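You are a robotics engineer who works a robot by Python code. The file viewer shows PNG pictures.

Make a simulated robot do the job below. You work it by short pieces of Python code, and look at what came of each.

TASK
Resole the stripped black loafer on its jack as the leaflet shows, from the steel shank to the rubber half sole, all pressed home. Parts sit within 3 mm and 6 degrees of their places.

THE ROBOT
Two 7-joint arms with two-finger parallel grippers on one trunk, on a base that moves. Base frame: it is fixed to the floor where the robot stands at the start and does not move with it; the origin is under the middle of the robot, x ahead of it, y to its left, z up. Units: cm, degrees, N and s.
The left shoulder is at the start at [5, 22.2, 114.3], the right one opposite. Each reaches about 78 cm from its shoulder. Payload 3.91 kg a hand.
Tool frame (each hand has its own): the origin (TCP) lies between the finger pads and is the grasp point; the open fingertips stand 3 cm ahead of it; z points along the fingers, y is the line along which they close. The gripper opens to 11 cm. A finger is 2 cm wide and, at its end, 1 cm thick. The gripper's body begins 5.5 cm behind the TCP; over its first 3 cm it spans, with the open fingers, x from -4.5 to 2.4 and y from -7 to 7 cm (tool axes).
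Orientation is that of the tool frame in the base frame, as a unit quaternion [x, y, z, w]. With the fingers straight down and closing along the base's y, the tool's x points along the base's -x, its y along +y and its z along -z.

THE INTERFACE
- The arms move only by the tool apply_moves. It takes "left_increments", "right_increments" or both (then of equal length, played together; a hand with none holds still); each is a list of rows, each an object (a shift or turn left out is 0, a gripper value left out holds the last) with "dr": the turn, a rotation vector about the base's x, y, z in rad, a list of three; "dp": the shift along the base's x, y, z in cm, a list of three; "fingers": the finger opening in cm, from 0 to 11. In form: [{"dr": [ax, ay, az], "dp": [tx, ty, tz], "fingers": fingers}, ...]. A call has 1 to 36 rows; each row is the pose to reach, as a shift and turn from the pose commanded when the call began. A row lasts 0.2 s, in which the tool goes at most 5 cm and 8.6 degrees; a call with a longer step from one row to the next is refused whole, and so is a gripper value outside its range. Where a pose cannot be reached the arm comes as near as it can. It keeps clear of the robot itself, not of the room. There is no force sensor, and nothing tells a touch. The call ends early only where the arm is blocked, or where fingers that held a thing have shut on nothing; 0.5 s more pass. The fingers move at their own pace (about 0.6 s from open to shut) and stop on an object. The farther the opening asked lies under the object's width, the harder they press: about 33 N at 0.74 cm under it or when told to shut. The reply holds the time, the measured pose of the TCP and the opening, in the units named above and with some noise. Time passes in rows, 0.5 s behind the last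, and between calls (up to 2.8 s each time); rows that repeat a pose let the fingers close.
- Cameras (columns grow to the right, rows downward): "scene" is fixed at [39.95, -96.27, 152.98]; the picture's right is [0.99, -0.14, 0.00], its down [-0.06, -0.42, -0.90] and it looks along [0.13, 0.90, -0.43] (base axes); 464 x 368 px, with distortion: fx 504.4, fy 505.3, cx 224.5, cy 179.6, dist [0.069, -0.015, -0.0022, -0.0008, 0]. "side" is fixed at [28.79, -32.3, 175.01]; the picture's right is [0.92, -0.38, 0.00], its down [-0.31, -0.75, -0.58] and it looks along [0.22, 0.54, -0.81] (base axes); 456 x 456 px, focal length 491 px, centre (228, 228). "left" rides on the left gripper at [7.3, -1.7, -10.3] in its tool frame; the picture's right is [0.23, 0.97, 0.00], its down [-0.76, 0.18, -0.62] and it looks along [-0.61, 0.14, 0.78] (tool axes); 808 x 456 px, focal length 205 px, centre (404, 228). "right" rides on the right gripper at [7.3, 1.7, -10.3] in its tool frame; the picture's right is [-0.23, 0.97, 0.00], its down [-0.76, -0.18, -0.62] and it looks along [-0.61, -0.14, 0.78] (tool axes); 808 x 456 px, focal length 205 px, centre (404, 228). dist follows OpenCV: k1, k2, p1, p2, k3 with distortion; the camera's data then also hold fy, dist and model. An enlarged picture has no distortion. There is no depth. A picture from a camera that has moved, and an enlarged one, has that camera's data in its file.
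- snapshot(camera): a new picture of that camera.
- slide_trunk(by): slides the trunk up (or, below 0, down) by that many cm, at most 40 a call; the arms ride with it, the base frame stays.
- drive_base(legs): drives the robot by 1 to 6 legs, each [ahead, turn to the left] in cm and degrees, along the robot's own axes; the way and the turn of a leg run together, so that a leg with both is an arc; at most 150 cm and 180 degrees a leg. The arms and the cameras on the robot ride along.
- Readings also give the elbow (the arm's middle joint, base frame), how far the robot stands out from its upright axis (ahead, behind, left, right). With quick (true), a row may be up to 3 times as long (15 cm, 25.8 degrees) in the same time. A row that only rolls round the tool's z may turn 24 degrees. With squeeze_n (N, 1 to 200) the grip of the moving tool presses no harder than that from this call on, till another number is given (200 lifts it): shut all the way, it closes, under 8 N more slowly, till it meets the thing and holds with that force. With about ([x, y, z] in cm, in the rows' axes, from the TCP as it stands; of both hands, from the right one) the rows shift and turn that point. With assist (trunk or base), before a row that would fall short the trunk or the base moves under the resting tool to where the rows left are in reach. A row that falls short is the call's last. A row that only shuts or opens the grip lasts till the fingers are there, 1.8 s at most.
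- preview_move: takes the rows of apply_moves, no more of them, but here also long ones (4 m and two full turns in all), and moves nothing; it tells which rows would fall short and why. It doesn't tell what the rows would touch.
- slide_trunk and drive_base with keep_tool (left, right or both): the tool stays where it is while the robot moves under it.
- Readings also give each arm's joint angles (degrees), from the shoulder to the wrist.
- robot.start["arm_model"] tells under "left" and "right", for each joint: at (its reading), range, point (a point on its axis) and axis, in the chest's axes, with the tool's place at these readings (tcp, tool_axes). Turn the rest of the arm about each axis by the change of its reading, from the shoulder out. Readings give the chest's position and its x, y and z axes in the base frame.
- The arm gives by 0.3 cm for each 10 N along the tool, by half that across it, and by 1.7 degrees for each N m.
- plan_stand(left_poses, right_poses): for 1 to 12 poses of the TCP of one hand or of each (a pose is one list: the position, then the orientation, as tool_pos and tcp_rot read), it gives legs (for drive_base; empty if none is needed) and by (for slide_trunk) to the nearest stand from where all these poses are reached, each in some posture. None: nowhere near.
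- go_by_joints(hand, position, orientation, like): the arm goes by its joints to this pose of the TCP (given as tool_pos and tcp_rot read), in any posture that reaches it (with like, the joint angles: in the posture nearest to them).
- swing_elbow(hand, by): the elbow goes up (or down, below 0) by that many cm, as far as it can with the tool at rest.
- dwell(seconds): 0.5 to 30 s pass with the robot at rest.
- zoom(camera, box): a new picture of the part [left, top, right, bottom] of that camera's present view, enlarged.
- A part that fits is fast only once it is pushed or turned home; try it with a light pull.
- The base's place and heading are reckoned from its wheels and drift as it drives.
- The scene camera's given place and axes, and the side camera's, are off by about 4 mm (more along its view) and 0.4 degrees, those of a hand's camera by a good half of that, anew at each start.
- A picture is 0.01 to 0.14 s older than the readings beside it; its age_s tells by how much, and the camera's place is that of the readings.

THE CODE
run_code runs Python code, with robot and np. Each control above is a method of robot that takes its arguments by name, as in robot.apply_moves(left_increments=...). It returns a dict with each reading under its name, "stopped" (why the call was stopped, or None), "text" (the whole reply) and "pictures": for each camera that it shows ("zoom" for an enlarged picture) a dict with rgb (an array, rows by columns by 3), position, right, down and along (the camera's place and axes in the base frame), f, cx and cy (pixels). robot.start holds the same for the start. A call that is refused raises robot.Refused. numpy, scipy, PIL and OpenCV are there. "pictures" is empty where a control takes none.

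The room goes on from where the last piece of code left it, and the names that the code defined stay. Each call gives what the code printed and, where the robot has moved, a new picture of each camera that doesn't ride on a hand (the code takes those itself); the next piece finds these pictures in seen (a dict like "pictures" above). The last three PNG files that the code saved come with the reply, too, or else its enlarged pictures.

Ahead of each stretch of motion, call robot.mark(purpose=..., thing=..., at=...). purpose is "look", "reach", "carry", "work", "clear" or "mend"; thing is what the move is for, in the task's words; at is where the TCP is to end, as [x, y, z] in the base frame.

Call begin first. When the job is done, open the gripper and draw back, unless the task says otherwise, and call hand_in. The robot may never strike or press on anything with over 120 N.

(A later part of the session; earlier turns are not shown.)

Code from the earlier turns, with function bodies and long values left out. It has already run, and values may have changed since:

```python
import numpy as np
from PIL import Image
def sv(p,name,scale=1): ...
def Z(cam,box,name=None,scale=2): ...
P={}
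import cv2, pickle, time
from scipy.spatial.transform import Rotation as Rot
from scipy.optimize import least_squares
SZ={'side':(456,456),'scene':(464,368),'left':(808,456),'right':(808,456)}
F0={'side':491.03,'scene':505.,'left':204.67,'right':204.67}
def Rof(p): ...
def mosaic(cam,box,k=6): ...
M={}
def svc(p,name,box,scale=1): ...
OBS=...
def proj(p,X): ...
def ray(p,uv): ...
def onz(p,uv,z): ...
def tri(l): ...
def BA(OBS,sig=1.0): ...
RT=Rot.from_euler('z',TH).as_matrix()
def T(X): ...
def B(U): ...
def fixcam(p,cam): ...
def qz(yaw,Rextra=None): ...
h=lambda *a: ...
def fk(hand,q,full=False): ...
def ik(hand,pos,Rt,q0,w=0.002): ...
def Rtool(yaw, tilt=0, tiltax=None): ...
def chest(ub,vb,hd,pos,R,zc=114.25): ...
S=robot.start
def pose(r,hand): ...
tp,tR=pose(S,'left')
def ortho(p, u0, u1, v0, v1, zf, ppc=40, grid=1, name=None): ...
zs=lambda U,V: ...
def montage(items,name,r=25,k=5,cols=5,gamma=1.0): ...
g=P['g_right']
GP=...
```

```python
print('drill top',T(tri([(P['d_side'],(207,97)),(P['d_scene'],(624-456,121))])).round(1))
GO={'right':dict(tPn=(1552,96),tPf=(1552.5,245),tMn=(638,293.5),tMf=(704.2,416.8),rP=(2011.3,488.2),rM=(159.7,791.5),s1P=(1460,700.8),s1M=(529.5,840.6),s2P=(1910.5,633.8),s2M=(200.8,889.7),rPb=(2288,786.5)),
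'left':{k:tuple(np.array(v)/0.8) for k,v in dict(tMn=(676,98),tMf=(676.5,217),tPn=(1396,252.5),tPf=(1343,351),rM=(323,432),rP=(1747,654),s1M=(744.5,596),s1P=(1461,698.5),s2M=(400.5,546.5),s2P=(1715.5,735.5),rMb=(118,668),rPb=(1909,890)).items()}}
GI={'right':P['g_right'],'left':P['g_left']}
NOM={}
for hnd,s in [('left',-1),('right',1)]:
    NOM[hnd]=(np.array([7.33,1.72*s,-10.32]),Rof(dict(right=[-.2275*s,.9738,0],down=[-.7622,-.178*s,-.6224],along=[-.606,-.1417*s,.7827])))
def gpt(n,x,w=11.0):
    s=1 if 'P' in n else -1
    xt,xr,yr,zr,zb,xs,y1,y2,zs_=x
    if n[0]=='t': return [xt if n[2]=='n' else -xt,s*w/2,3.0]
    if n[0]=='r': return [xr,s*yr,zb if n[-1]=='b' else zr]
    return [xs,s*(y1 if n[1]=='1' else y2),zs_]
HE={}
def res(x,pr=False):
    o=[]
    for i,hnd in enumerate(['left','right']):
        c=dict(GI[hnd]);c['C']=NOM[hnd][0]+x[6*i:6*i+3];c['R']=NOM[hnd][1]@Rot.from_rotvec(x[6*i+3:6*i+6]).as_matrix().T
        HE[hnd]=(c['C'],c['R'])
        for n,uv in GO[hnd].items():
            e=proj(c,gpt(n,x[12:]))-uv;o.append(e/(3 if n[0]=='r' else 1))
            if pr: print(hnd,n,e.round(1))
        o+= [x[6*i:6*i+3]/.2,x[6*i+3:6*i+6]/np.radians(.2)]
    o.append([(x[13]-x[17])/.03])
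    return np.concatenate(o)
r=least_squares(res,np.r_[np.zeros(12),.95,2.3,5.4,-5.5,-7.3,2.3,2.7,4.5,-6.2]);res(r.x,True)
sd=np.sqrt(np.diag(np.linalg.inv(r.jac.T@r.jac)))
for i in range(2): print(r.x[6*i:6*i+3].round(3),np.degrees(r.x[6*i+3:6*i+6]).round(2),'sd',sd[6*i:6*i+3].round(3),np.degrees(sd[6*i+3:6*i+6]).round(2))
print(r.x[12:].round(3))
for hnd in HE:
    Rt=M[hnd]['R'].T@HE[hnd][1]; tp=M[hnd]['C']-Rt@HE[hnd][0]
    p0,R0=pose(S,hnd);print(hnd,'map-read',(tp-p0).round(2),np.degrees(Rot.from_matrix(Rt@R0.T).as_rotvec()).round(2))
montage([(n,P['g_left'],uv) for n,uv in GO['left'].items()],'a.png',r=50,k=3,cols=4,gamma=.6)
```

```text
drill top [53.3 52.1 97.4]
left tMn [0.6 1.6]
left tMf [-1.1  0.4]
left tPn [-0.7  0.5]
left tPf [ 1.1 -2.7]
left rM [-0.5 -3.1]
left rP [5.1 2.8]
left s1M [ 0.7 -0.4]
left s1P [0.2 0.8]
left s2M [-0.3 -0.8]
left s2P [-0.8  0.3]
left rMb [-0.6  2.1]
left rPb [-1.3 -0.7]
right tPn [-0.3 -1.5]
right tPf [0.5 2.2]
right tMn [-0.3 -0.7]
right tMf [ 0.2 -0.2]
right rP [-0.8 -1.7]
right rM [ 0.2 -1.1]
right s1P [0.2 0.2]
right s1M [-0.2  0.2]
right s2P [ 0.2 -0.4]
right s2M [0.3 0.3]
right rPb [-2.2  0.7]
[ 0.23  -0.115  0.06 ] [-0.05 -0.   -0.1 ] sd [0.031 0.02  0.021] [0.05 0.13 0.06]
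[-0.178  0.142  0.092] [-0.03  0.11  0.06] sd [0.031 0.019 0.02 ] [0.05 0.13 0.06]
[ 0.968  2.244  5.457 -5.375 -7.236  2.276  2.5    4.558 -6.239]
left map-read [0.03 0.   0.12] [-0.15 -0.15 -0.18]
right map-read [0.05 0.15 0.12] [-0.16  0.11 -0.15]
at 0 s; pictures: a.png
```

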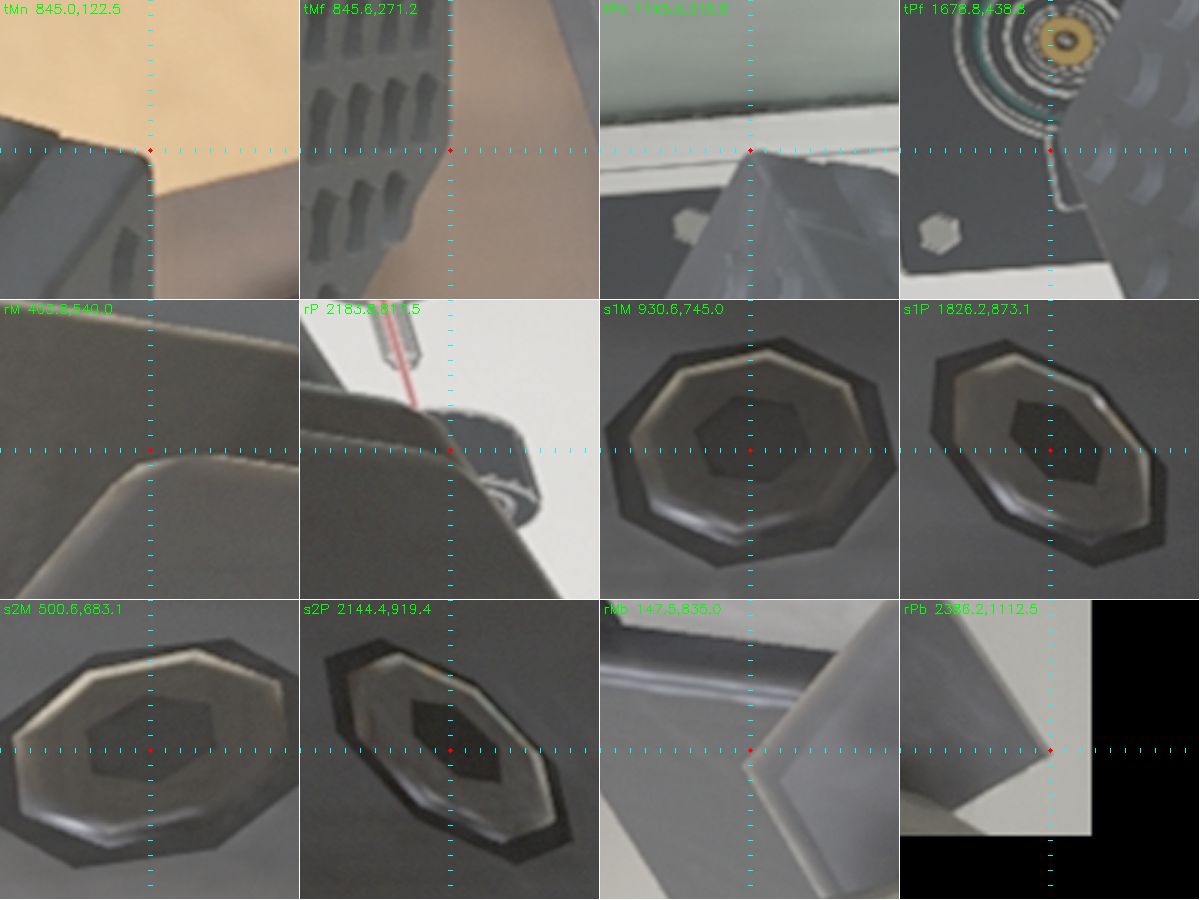

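```python
GO['left'].update(tPf=(1680,435.5),tMn=(846,124),tMf=(846,270.5),rMb=(145,840),rP=(2185.5,817.5))
r=least_squares(res,r.x);res(r.x);GEO=r.x[12:];print(HE,GEO)
L=lambda a:[float(x) for x in a]
robot.mark(purpose='reach',thing='steel shank',at=L(B([65.6,-25,83.1])))
r=robot.drive_base(legs=[[0,58.8],[18.5,0],[0,-40.5]]);print(r['text']);LAST=r
```

```text
{'left': (array([  7.56695484,  -1.82762193, -10.26197338]), array([[ 0.2280692 ,  0.97364483, -0.00043071],
       [-0.76157581,  0.17811793, -0.62311819],
       [-0.60661909,  0.14244209,  0.78212757]])), 'right': (array([  7.15093708,   1.86463011, -10.23366817]), array([[-0.22859693,  0.97352115,  0.00010826],
       [-0.7632947 , -0.17916367, -0.62071055],
       [-0.60425545, -0.14197516,  0.7840398 ]]))} [ 0.95927328  2.23801412  5.46296533 -5.37567934 -7.24419362  2.27177041  2.50212934  4.56198988 -6.24030246]
clock: 8.4
left_tool_pos: [7.0, 66.21, 117.23]
left_tcp_rot: [-0.485, 0.875, 0.0, 0.0]
left_width: 11.02
left_joint angles: [-32.7, 135.6, 47.5, 87.7, 126.9, -95.3, 30.0]
left_elbow: [-17.52, 51.04, 132.54]
right_tool_pos: [35.24, 34.81, 118.65]
right_tcp_rot: [-0.485, 0.874, 0.0, 0.0]
right_width: 10.96
right_joint angles: [111.1, 33.0, -66.5, 108.8, -59.2, 115.2, -93.3]
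right_elbow: [55.25, 18.3, 124.52]
trunk travel left (down, up): [-38.5, 9.7]
robot x, y, heading: [8.84, 13.65, 58.2]
stands out: [48.4, 29.3, 49.4, 43.6]
chest position: [8.55, 13.58, 114.35]
chest axes: [[0.5285, 0.8489, 0.0], [-0.8489, 0.5285, 0.0], [0.0, 0.0, 1.0]]
stopped in leg 2: the robot was blocked (the scanner: something stands in the base's way); the commanded pose is now the measured one
at 8 s; pictures: scene, side
```

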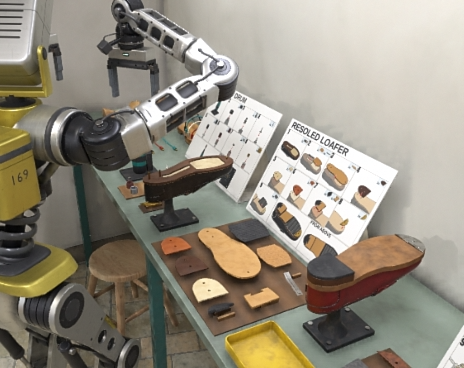

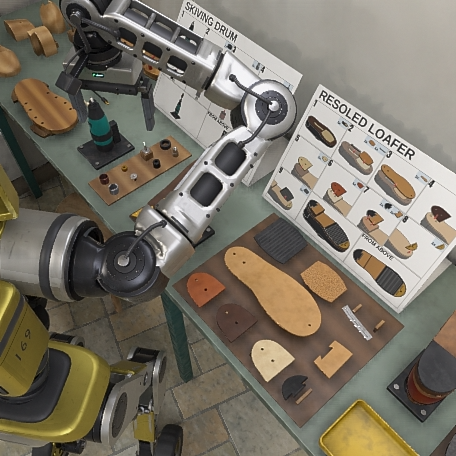

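```python
def handcam(p,hand,tp,tR):
    p['C']=tp+tR@HE[hand][0];p['R']=HE[hand][1]@tR.T;p['C0']=p['C'].copy();p['R0']=p['R'].copy();p['hand']=hand;p['read']=(tp,tR);return p
def boxfor(cam,p,pts,mg=6):
    W,H=SZ[cam];a=dict(p);a.update(f=F0[cam],cx=W/2,cy=H/2)
    if cam=='scene': a.update(cx=224.5,cy=179.6)
    uv=proj(a,B(pts));b=np.r_[uv.min(0)-mg,uv.max(0)+mg]
    b=np.clip(b,0,[W,H,W,H])
    for i,s in [(0,W/6),(1,H/6)]:
        if b[i+2]-b[i]<s:
            c=np.clip((b[i]+b[i+2])/2,s/2,(W,H)[i]-s/2);b[i]=c-s/2;b[i+2]=c+s/2
    return L(b)
def corners(u0,u1,v0,v1,z): return [[u,v,z] for u in(u0,u1) for v in(v0,v1)]
c=handcam({},'right',*pose(LAST,'right'))
M['right2']=handcam(mosaic('right',boxfor('right',c,corners(43,71,11,21,96)+corners(44,55,24,31,81)+corners(42,62,0,8,81))),'right',*pose(LAST,'right'))
print(M['right2']['rgb'].shape);sv(M['right2'],'a.png')
P['lifts_side']=fixcam(mosaic('side',[165,255,330,425]),'side');sv(P['lifts_side'],'b.png')
```

```text
(1351, 1038, 3)
at 8 s; pictures: a.png, b.png
```

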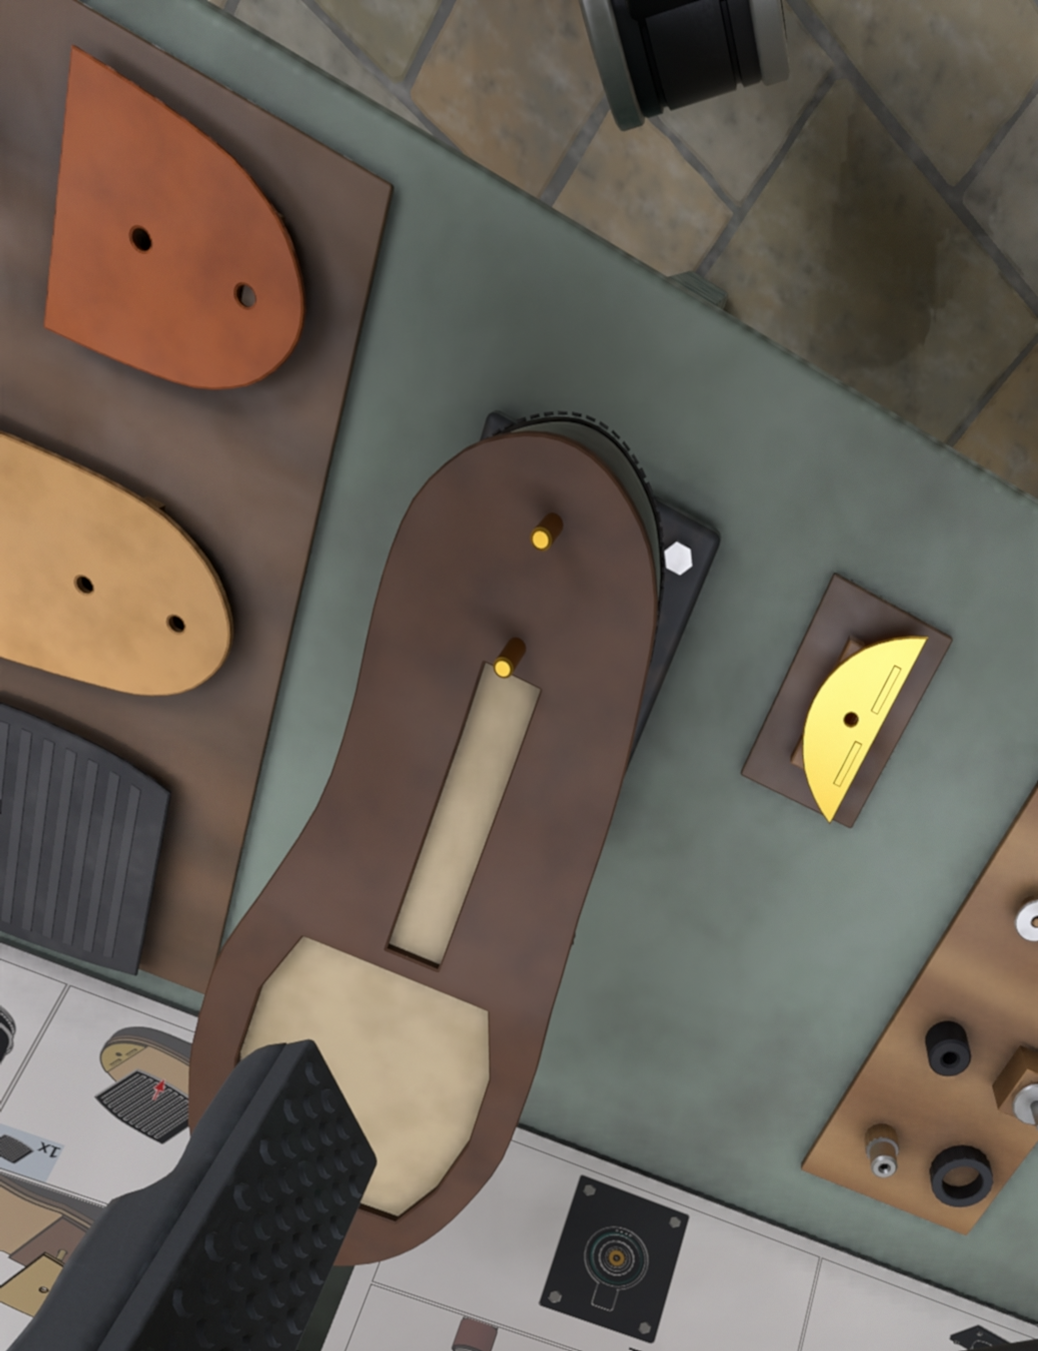

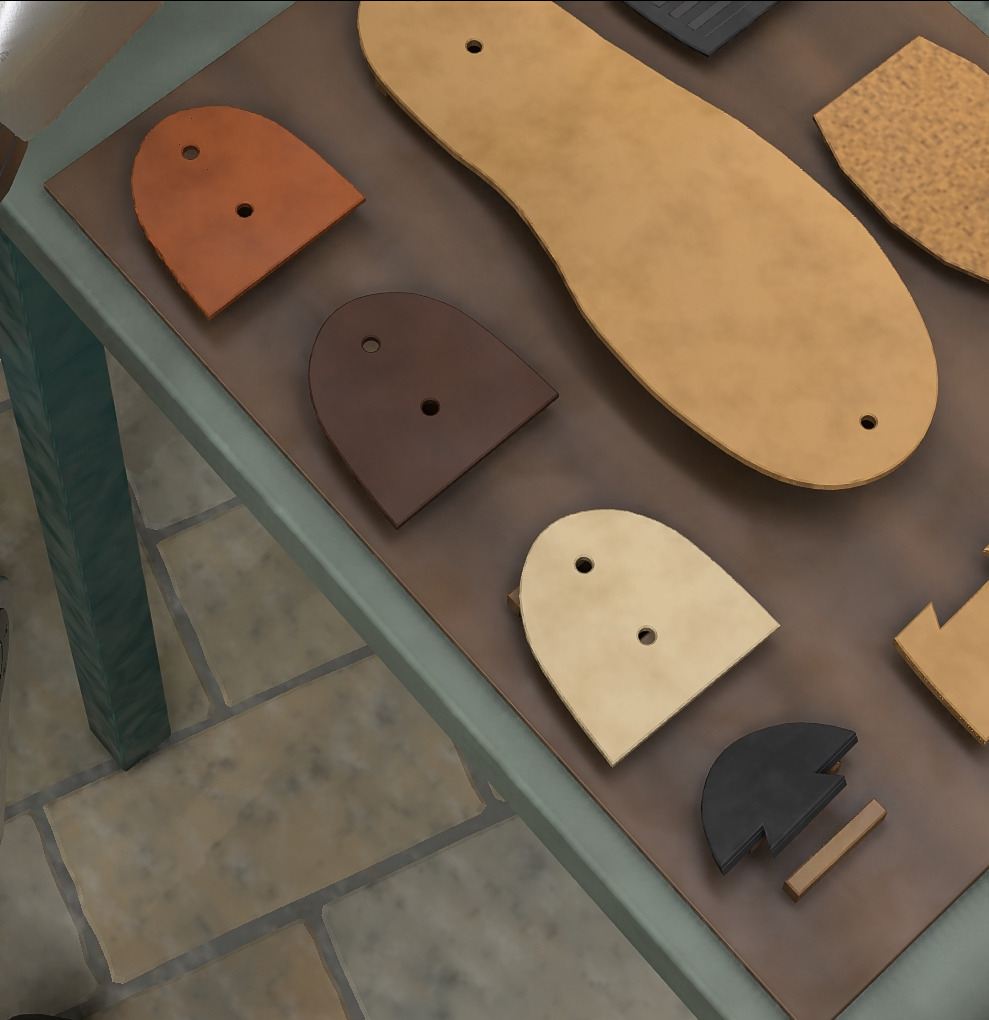

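```python
OBS['right2']=dict(pinA=(540.5,539),pinB=(502.5,668),r1=(245,295),r2=(141,238.5),rN=(73,46),rF=(45,326),h1=(176,623),h2=(84,584),mNL=(392,185),gNL=(541,689),gNR=(485,662),gFL=(439,969),gFR=(385,948),kNL=(489,1011),kNR=(304,937),kFL=(397,1220),eH=(851,719),eN=(927,637),eF=(830,822),bNL=(678,558),uNB=(168,794),uFB=(137,974))
r=robot.drive_base(legs=[[0,-37]]);print(r['text']);LAST=r
```

```text
clock: 10.8
left_tool_pos: [40.28, 55.59, 117.19]
left_tcp_rot: [-0.167, 0.986, 0.0, 0.0]
left_width: 11.02
left_joint angles: [-32.8, 135.7, 47.4, 87.6, 126.9, -95.3, 30.0]
left_elbow: [11.54, 59.06, 132.07]
right_tool_pos: [42.72, 13.32, 118.58]
right_tcp_rot: [-0.167, 0.986, 0.0, 0.0]
right_width: 10.96
right_joint angles: [111.0, 33.1, -66.5, 108.8, -59.2, 115.2, -93.4]
right_elbow: [47.98, -11.77, 124.41]
trunk travel left (down, up): [-38.5, 9.7]
robot x, y, heading: [9.08, 13.2, 19.3]
stands out: [48.4, 29.3, 49.3, 43.6]
chest position: [8.55, 13.57, 114.35]
chest axes: [[0.9435, 0.3312, 0.0], [-0.3312, 0.9435, 0.0001], [0.0001, -0.0001, 1.0]]
at 11 s; pictures: scene, side
```

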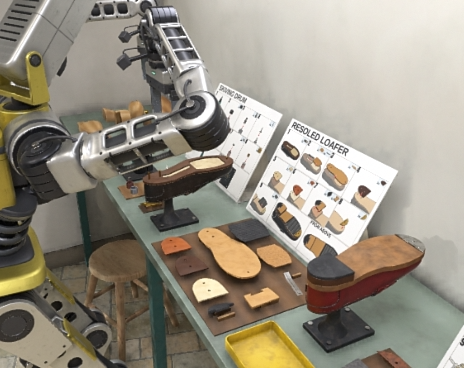

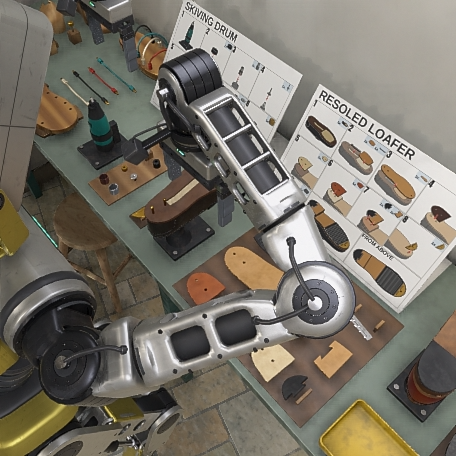

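```python
def hmos(hand,pts,r=None,mg=8):
    r=r or LAST
    c=handcam({},hand,*pose(r,hand))
    return handcam(mosaic(hand,boxfor(hand,c,pts,mg)),hand,*pose(r,hand))
M['right3']=hmos('right',corners(43,71,11,21,96)+corners(41,73,-32,8,81))
M['left3']=hmos('left',corners(43,71,11,21,96)+corners(44,55,24,31,81))
for k in ['right3','left3']: print(M[k]['rgb'].shape)
sv(M['right3'],'a.png');sv(M['left3'],'b.png')
```

```text
(1104, 1942, 3)
(1226, 1650, 3)
at 11 s; pictures: a.png, b.png
```

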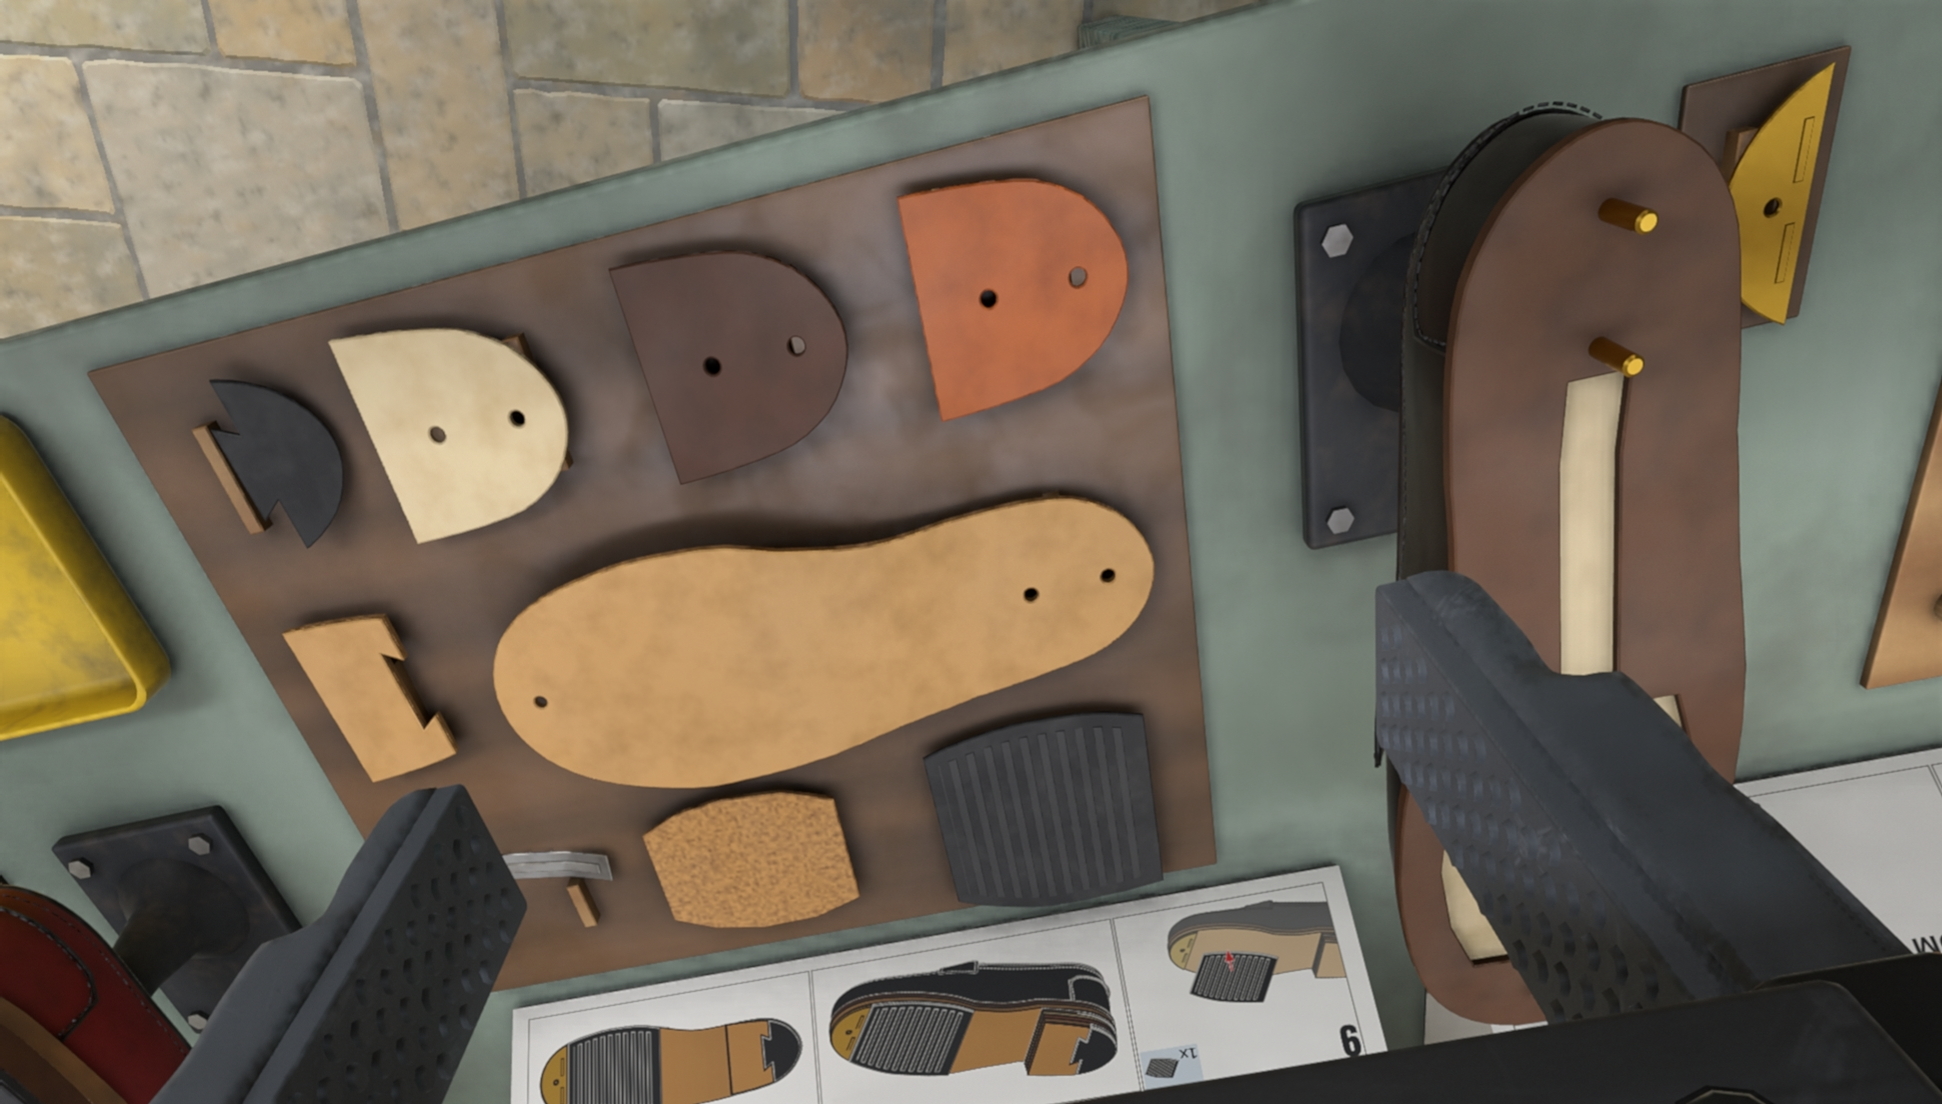

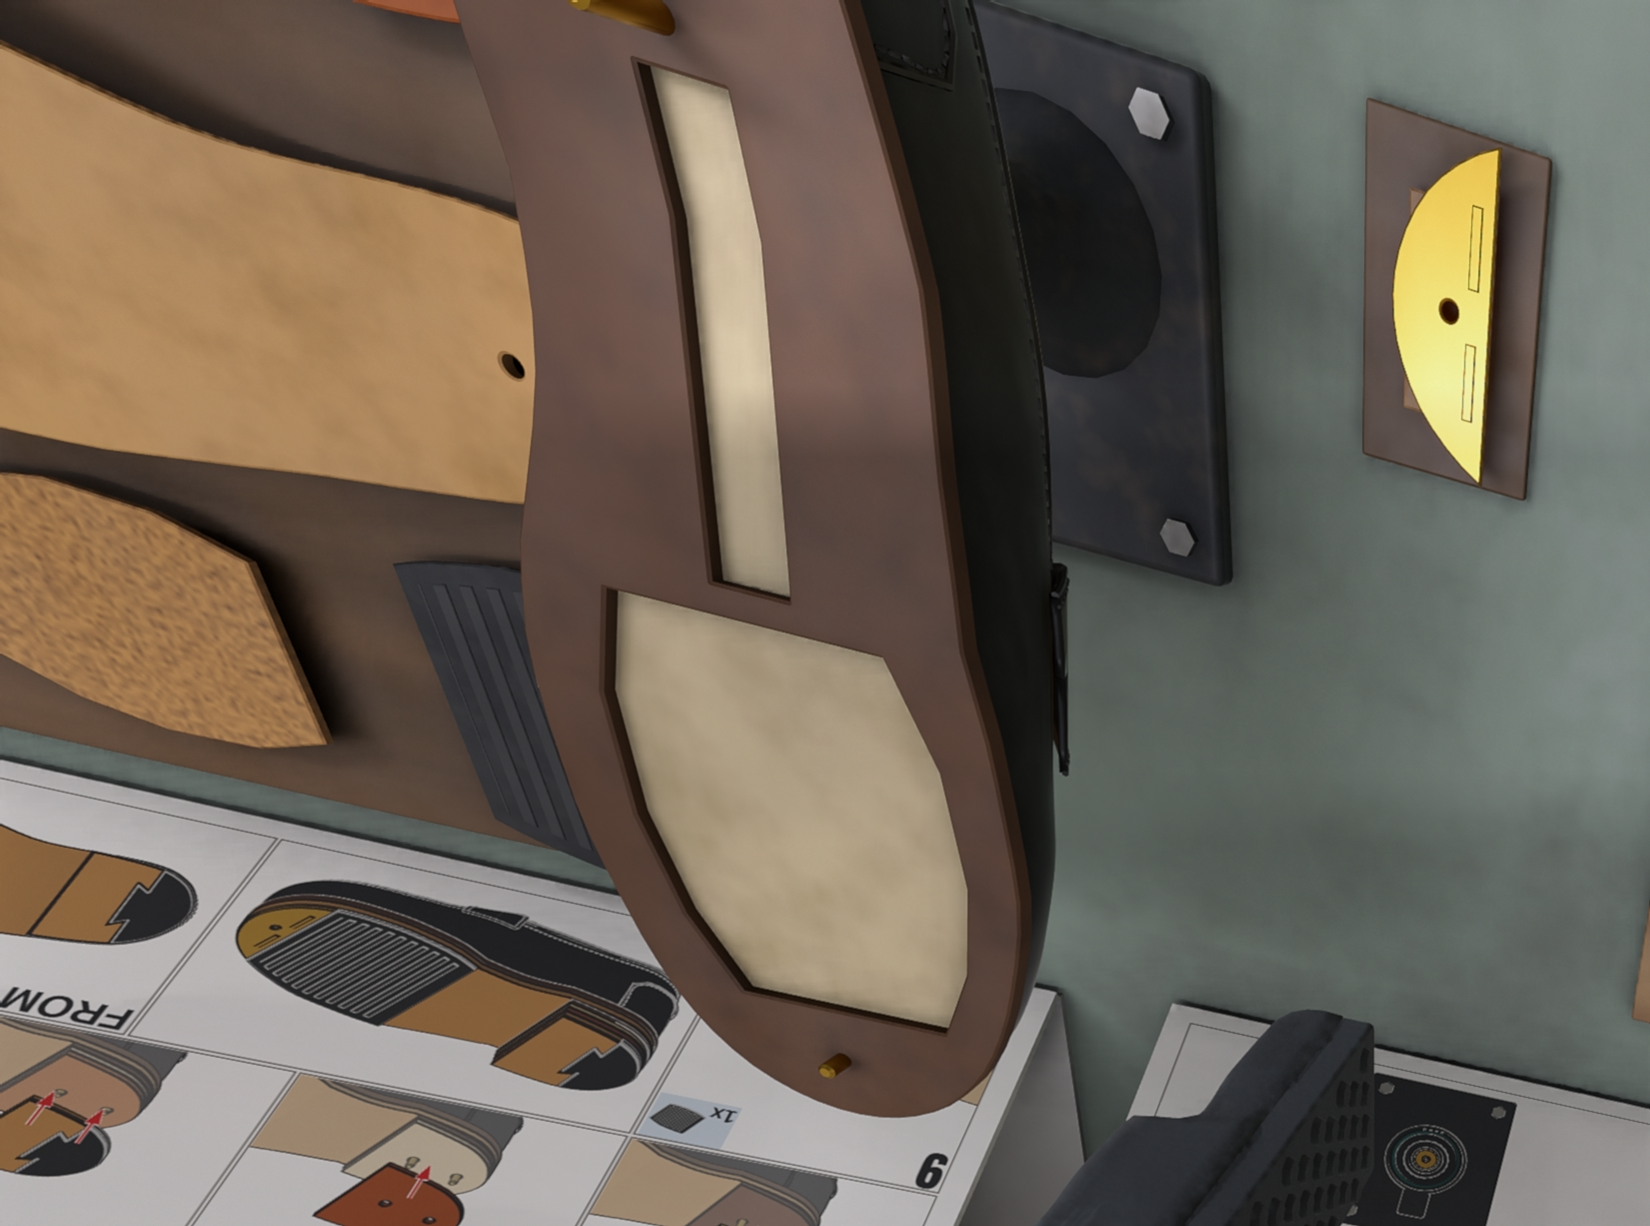

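```python
OBS['right3']=dict(pinA=(1649,222),pinB=(1634,365),r1=(1077.5,276.5),r2=(988,298.5),rN=(899,198),rF=(942,420),d1=(796,345),d2=(711.5,366),dN=(610,270),dF=(681,483),c1=(516.5,418),c2=(437,434.5),cN=(329,341),cF=(418,543),h1=(1107.5,575.5),h2=(1030.5,594.5),h3=(540,702),
 mNL=(1148,96),mNR=(89,373),mFL=(1216,862),tNF=(283,634),tFF=(374,782),tFB=(453,753),tNB=(385,616),oNF=(643,835),oFF=(676,920),oFB=(857,897),oNB=(833,800),uNF=(923,759),uNB=(1142,715),uFB=(1164,879),uFF=(959,902),gNR=(1568,382),kNL=(1681,694),bNR=(1337.5,240.5),bFR=(1341,520),eH=(1773,207.5),eN=(1834,63),eF=(1785,324),s1=(607,856),s2=(612,880),
 qN=(210,380),qF=(307,547),qnN=(240,433),qnF=(279,502))
OBS['left3']=dict(pinC=(825,1072),h2=(511,365),gNR=(632,57),gNL=(729,87),gFR=(709,583),gFL=(790,604),kNR=(602,586),kNL=(884,658),kFR=(742,993),kFL=(947,1034),bNL=(1148,114),bFL=(1177,538),eH=(1448.5,311),eN=(1499,150),eF=(1479,483),oNB=(248,562),oFB=(323,744),uNF=(394,566),uFF=(495,818))
def conv(p,m,uv): return ((uv[0]-p['cx'])/p['f']*m['f']+m['cx'],(uv[1]-p['cy'])/p['f']*m['f']+m['cy'])
for n,uv in dict(qF=(358,476),qN=(106,732),qdF=(339,561),qdN=(202,705),qnF=(285,554),qnN=(186,654),w1=(396,603),w2=(420,627),w3=(249,786),w4=(225,761)).items(): OBS['side'][n]=conv(P['tp_side'],M['side'],h(*uv))
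for n,uv in dict(qF=(331,369),qN=(35,473),qdF=(287,399),qdN=(123,459),qnF=(243,398),qnN=(127,440),w1=(335,468),w2=(351,487),w3=(156,552),w4=(143,532)).items(): OBS['scene'][n]=conv(P['tp_scene'],M['scene'],h(*uv))
for n,uv in dict(s1=(218,242),s2=(279,205),s3=(582,591),s4=(521,629),x1=(344,269),x2=(367,291),x3=(460,210),x4=(436,190),y1=(613,468),y2=(640,490)).items(): OBS['side'][n]=conv(P['sh_side'],M['side'],h(*uv))
for n,uv in dict(s1=(341,284),s2=(403,271),s3=(580,541),s4=(514,553),x1=(441,310),x2=(456,325),x3=(559,293),x4=(544,277),y1=(609,418)).items(): OBS['scene'][n]=conv(P['sh_scene'],M['scene'],h(*uv))
for n,uv in dict(r1=(190.5,152),r2=(244.5,210.5),rN=(209,316),mNL=(44,186)).items(): OBS['side'][n]=conv(P['lifts_side'],M['side'],uv)
for n in ['gFL','kNL']: OBS['scene'].pop(n,None)
for hnd in ['left','right']: handcam(M[hnd],hnd,*pose(S,hnd))
def BA(OBS,sig=.6,verbose=True):
    cams=list(OBS); names=sorted({n for c in cams for n in OBS[c] if sum(n in OBS[d] for d in cams)>1})
    X0=np.array([tri([(M[c],OBS[c][n]) for c in cams if n in OBS[c]]) for n in names])
    idx={c:[j for j,n in enumerate(names) if n in OBS[c]] for c in cams};ob={c:np.array([OBS[c][names[j]] for j in idx[c]]) for c in cams}
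    mi=[names.index(n) for n in ['mFL','mFR','mNL','mNR']]
    def setc(x):
        for i,c in enumerate(cams):
            M[c]['C']=M[c]['C0']+x[6*i:6*i+3]; M[c]['R']=M[c]['R0']@cv2.Rodrigues(x[6*i+3:6*i+6])[0].T
    def res(x):
        setc(x);X=x[6*len(cams):].reshape(-1,3);o=[]
        for i,c in enumerate(cams):
            o.append(((proj(M[c],X[idx[c]])-ob[c])/M[c].get('sig',sig)).ravel())
            sp,sr=(.3,.3) if c in('side','scene') else ((.07,.12) if c in('left','right') else (np.array([2,2,.1]),np.array([.15,.15,3])))
            o.append(x[6*i:6*i+3]/sp);o.append(x[6*i+3:6*i+6]/np.radians(sr))
        o.append((X[mi,2]-X[mi,2].mean())/.01)
        return np.concatenate(o)
    r=least_squares(res,np.r_[np.zeros(6*len(cams)),X0.ravel()])
    r=least_squares(res,r.x,loss='soft_l1',f_scale=1.5);setc(r.x)
    X=dict(zip(names,r.x[6*len(cams):].reshape(-1,3)))
    for i,c in enumerate(cams): print(c,r.x[6*i:6*i+3].round(2),np.degrees(r.x[6*i+3:6*i+6]).round(2))
    if verbose:
      for n in names:
        e={c:(OBS[c][n]-proj(M[c],X[n])) for c in cams if n in OBS[c]}
        print(n,T(X[n]).round(2),{c:v.round(1).tolist() for c,v in e.items() if np.abs(v).max()>1.6} or '',end='; ')
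    return X
X=BA(OBS)
```

```text
side [-0.03 -0.22 -0.17] [-0.08 -0.03  0.24]
scene [ 0.04 -0.48 -0.11] [ 0.07 -0.06 -0.22]
left [-0.05 -0.02  0.03] [-0.07 -0.05 -0.01]
right [0.05 0.06 0.01] [-0.1   0.14 -0.06]
right2 [ 0.11 -0.16 -0.03] [-0.01 -0.01 -0.27]
right3 [ 0.05 -0.    0.01] [0.02 0.1  0.05]
left3 [ 0.1   0.08 -0.04] [-0.08 -0.01 -0.06]
bFL [56.71 19.3  81.06] ; bFR [56.68 13.11 81.11] ; bNL [47.05 19.3  81.1 ] ; bNR [47.03 13.1  81.07] ; c1 [ 46.42 -16.38  81.23] ; c2 [ 46.32 -19.51  81.21] ; cF [ 49.89 -22.05  81.22] ; cN [ 42.63 -21.82  81.18] ; d1 [46.27 -5.7  81.2 ] ; d2 [46.26 -8.83 81.23] ; dF [ 49.94 -11.32  81.17] ; dN [ 42.65 -11.29  81.21] ; eF [53.   28.42 81.16] ; eH [49.16 27.28 81.13] ; eN [45.45 28.41 81.07] {'left3': [-0.9, 1.8]}; gFL [57.28 17.1  96.02] {'right': [2.6, 0.2]}; gFR [57.25 15.53 96.04] {'scene': [-2.3, 1.0], 'left3': [-0.4, 2.1]}; gNL [48.97 17.09 94.38] {'scene': [2.2, 0.0]}; gNR [48.96 15.51 94.45] {'right': [-1.2, 1.8]}; h1 [56.87  4.04 81.31] ; h2 [56.98  0.92 81.32] ; h3 [ 56.53 -19.38  82.93] ; kFL [67.13 18.54 96.02] {'scene': [1.7, 1.1], 'right': [1.9, 1.4]}; kFR [67.11 13.58 96.04] {'side': [-2.5, 3.0], 'left3': [-0.2, 2.8]}; kNL [57.93 18.87 96.08] ; kNR [57.91 13.28 96.08] ; mFL [72.55  7.47 79.83] ; mFR [ 72.62 -31.65  79.83] ; mNL [41.78  7.41 79.83] {'side': [-0.2, 1.8]}; mNR [ 41.85 -31.66  79.83] ; oFB [69.9  -9.47 81.21] ; oFF [ 69.36 -18.39  81.24] ; oNB [64.52 -9.26 81.16] ; oNF [ 64.59 -18.27  81.12] ; pinA [45.12 16.06 96.56] ; pinB [48.22 16.16 96.55] ; pinC [68.54 15.7  96.82] ; qF [ 49.07 -26.19  81.53] ; qN [ 42.84 -26.44  81.57] ; qdF [ 47.68 -27.03  81.93] ; qdN [ 44.25 -27.22  81.95] ; qnF [ 47.2  -26.29  81.59] ; qnN [ 44.72 -26.39  81.6 ] ; r1 [46.25  4.33 81.19] ; r2 [46.25  1.22 81.19] ; rF [49.85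 -1.17 81.16] {'scene': [-0.4, 1.8], 'right': [2.1, 0.2]}; rN [42.7  -1.17 81.14] {'right': [0.3, 1.9]}; s1 [ 65.58 -20.57  80.49] ; s2 [ 66.88 -20.83  80.59] ; s3 [ 65.6  -28.95  80.04] {'left': [-0.1, 1.9]}; s4 [ 64.24 -28.72  80.06] ; tFB [ 58.63 -24.67  81.4 ] ; tFF [ 59.22 -28.82  81.41] ; tNB [ 52.36 -24.85  81.29] {'side': [1.9, 0.5], 'right3': [3.2, -1.3]}; tNF [ 52.11 -29.06  81.37] {'scene': [0.4, 1.7]}; uFB [72.13  4.8  81.02] ; uFF [71.29 -4.84 81.14] ; uNB [63.38  4.74 81.1 ] {'right2': [-0.5, 1.7]}; uNF [63.48 -4.84 81.11] ; w1 [ 48.24 -27.99  80.83] ; w2 [ 48.29 -28.52  80.76] ; w3 [ 44.27 -28.49  80.74] ; w4 [ 44.25 -27.96  80.81] ; x1 [ 66.7  -22.45  80.78] ; x2 [ 66.69 -22.99  80.76] ; x3 [ 69.12 -23.03  80.78] ; x4 [ 69.09 -22.51  80.83] ; y1 [ 66.72 -28.07  81.92] ;
at 11 s; pictures: none, as the robot has not moved
```

```python
from scipy.ndimage import gaussian_filter1d
from scipy.spatial.transform import Slerp
XT={n:T(v) for n,v in X.items()}
def tpose(r,hand):
    p,R=pose(r,hand);return T(p),RT.T@R
CMD={hn:tpose(LAST,hn) for hn in['left','right']};FING={'left':11.,'right':11.}
def ang(R):
    # yaw and leans against the straight-down tool
    return (Rot.from_matrix(R)*Rot.from_quat([0,1,0,0]).inv()).as_euler('zyx',degrees=True).round(2)
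def rows_for(hand,wps,v=4.3,w=7.6,sm=2.0,ramp=2.5,nmin=1):
    p0,R0=CMD[hand];ps=[p0];Rs=[R0];fs=[FING[hand]]
    for wp in wps:
        ps.append(np.array(wp[0],float));Rs.append(wp[1] if len(wp)>1 and wp[1] is not None else Rs[-1]);fs.append(wp[2] if len(wp)>2 and wp[2] is not None else fs[-1])
    rv=np.array([Rot.from_matrix(R@R0.T).as_rotvec() for R in Rs]);ps=np.array(ps)-p0
    seg=np.maximum(np.maximum(np.linalg.norm(np.diff(ps,axis=0),axis=1)/v,np.degrees(np.linalg.norm(np.diff(rv,axis=0),axis=1))/w),1e-4)
    s=np.r_[0,np.cumsum(seg)];N=1000;ss=np.linspace(0,s[-1],N)
    D=np.stack([np.interp(ss,s,c) for c in np.c_[ps,rv].T],1);Fd=np.interp(ss,s,fs)
    if sm and len(wps)>1:
        E=np.vstack([2*D[0]-D[:0:-1],D,2*D[-1]-D[-2::-1]]);D=gaussian_filter1d(E,min(sm/v/s[-1]*N,200),axis=0)[N-1:2*N-1]
    n=max(nmin,int(np.ceil(s[-1]+min(ramp,s[-1]))));a=min(ramp/n,.5)
    t=np.linspace(0,1,2001);vel=np.minimum(1,np.minimum(t,1-t)/a);c=np.cumsum(vel);c=(c-c[0])/(c[-1]-c[0])
    q=np.interp(np.arange(1,n+1)/n,t,c)*s[-1];rows=[];fl=FING[hand]
    for i,x in enumerate(q):
        d=np.array([np.interp(x,ss,D[:,j]) for j in range(6)]);row={'dp':L(B(d[:3])),'dr':L(B(d[3:]))}
        f=float(np.interp(x,ss,Fd))
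        if abs(f-fl)>1e-6 and (abs(f-fs[-1])<1e-6 or (abs(f-fl)>.35 and abs(f-fs[-1])>.35)): row['fingers']=min(11.,max(0.,f));fl=f
        rows.append(row)
    return rows,(ps[-1]+p0,Rs[-1]),fs[-1]
def report(r,hand):
    p,R=tpose(r,hand)
    print('t',r['clock'],'read',p.round(2),ang(R),'cmd',CMD[hand][0].round(2),ang(CMD[hand][1]),'w',r[hand+'_width'],'q',np.round(r[hand+'_joint angles']),'elbow',T(r[hand+'_elbow']).round(0),'chest',r['chest position'][2],'STOP' if r['stopped'] else '',r['stopped'] or '')
def go(hand,wps,preview=False,extra=(),kw={},**k):
    global LAST
    rows,end,f=rows_for(hand,wps,**k)
    for e in extra:
        row=dict(rows[-1]);row.pop('fingers',None)
        if e is not None: row['fingers']=float(e);f=float(e)
        rows.append(row)
    if preview:
        r=robot.preview_move(**{hand+'_increments':rows});print(len(rows),r['text']);return r
    r=robot.apply_moves(**{hand+'_increments':rows},**kw);LAST=r
    CMD[hand]=end;FING[hand]=f
    report(r,hand)
    if r['stopped']: print(r['text']);CMD[hand]=tpose(r,hand);raise RuntimeError('stopped')
    return r
def grip(hand,f,**kw):
    global LAST
    r=robot.apply_moves(**{hand+'_increments':[{'fingers':float(f)}]},**kw);LAST=r;FING[hand]=float(f);report(r,hand);return r
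def mark(purpose,thing,p): robot.mark(purpose=purpose,thing=thing,at=L(B(p)))
Rsh=Rtool(-99.15);Gsh=np.array([65.575,-24.77,82.85])
wp=[(Gsh+[-1.5,1.5,9],Rtool(-92),3.6),(Gsh+[0,0,2.6],Rsh,3.6)]
r=go('right',wp,preview=True)
```

```text
17 every row is in reach
at 11 s; pictures: scene, side
```

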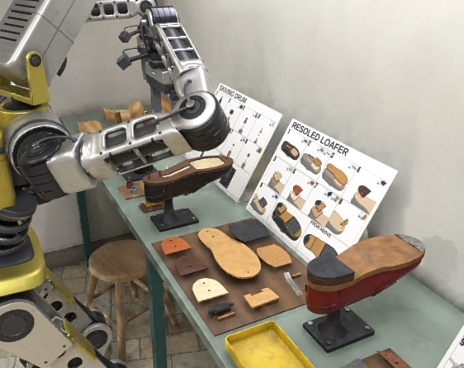

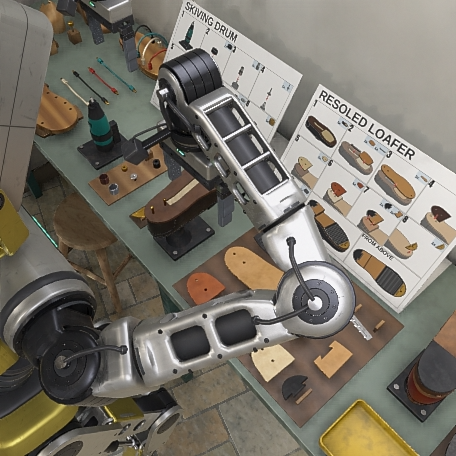

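```python
mark('reach','steel shank',Gsh)
r=go('right',wp)
def look(hand,pts,name='a.png',scale=1,show=(),mg=8):
    m=hmos(hand,pts,mg=mg);im=m['rgb'].copy()
    for n in show:
        uv=proj(m,B(XT[n]));cv2.circle(im,(int(uv[0]),int(uv[1])),3,(255,0,0),-1)
    print(im.shape)
    if name: sv(dict(rgb=im),name,min(scale,1990/max(im.shape[:2])))
    return m
def guess(m,names,name='b.png',**k):
    it=[(n,m,np.round(proj(m,B(XT[n])))) for n in names]
    it=[i for i in it if 0<i[2][0]<m['rgb'].shape[1] and 0<i[2][1]<m['rgb'].shape[0]]
    m['guess']={i[0]:i[2] for i in it};montage(it,name,**k)
V1=look('right',corners(55,72,-31,-15,81))
guess(V1,['s1','s2','s3','s4','x1','x2','x3','x4','oNF','oFF','h3','tFB','tFF','mFR','y1'],r=30)
```

```text
t 14.7 read [ 65.37 -24.62  85.2 ] [-99.26   0.    -0.  ] cmd [ 65.58 -24.77  85.45] [-99.15   0.    -0.  ] w 3.61 q [  87.   49. -105.   70.  -86.   73.  -60.] elbow [ 39. -33. 113.] chest 114.34  
(1671, 1954, 3)
at 15 s; pictures: scene, side, a.png, b.png
```

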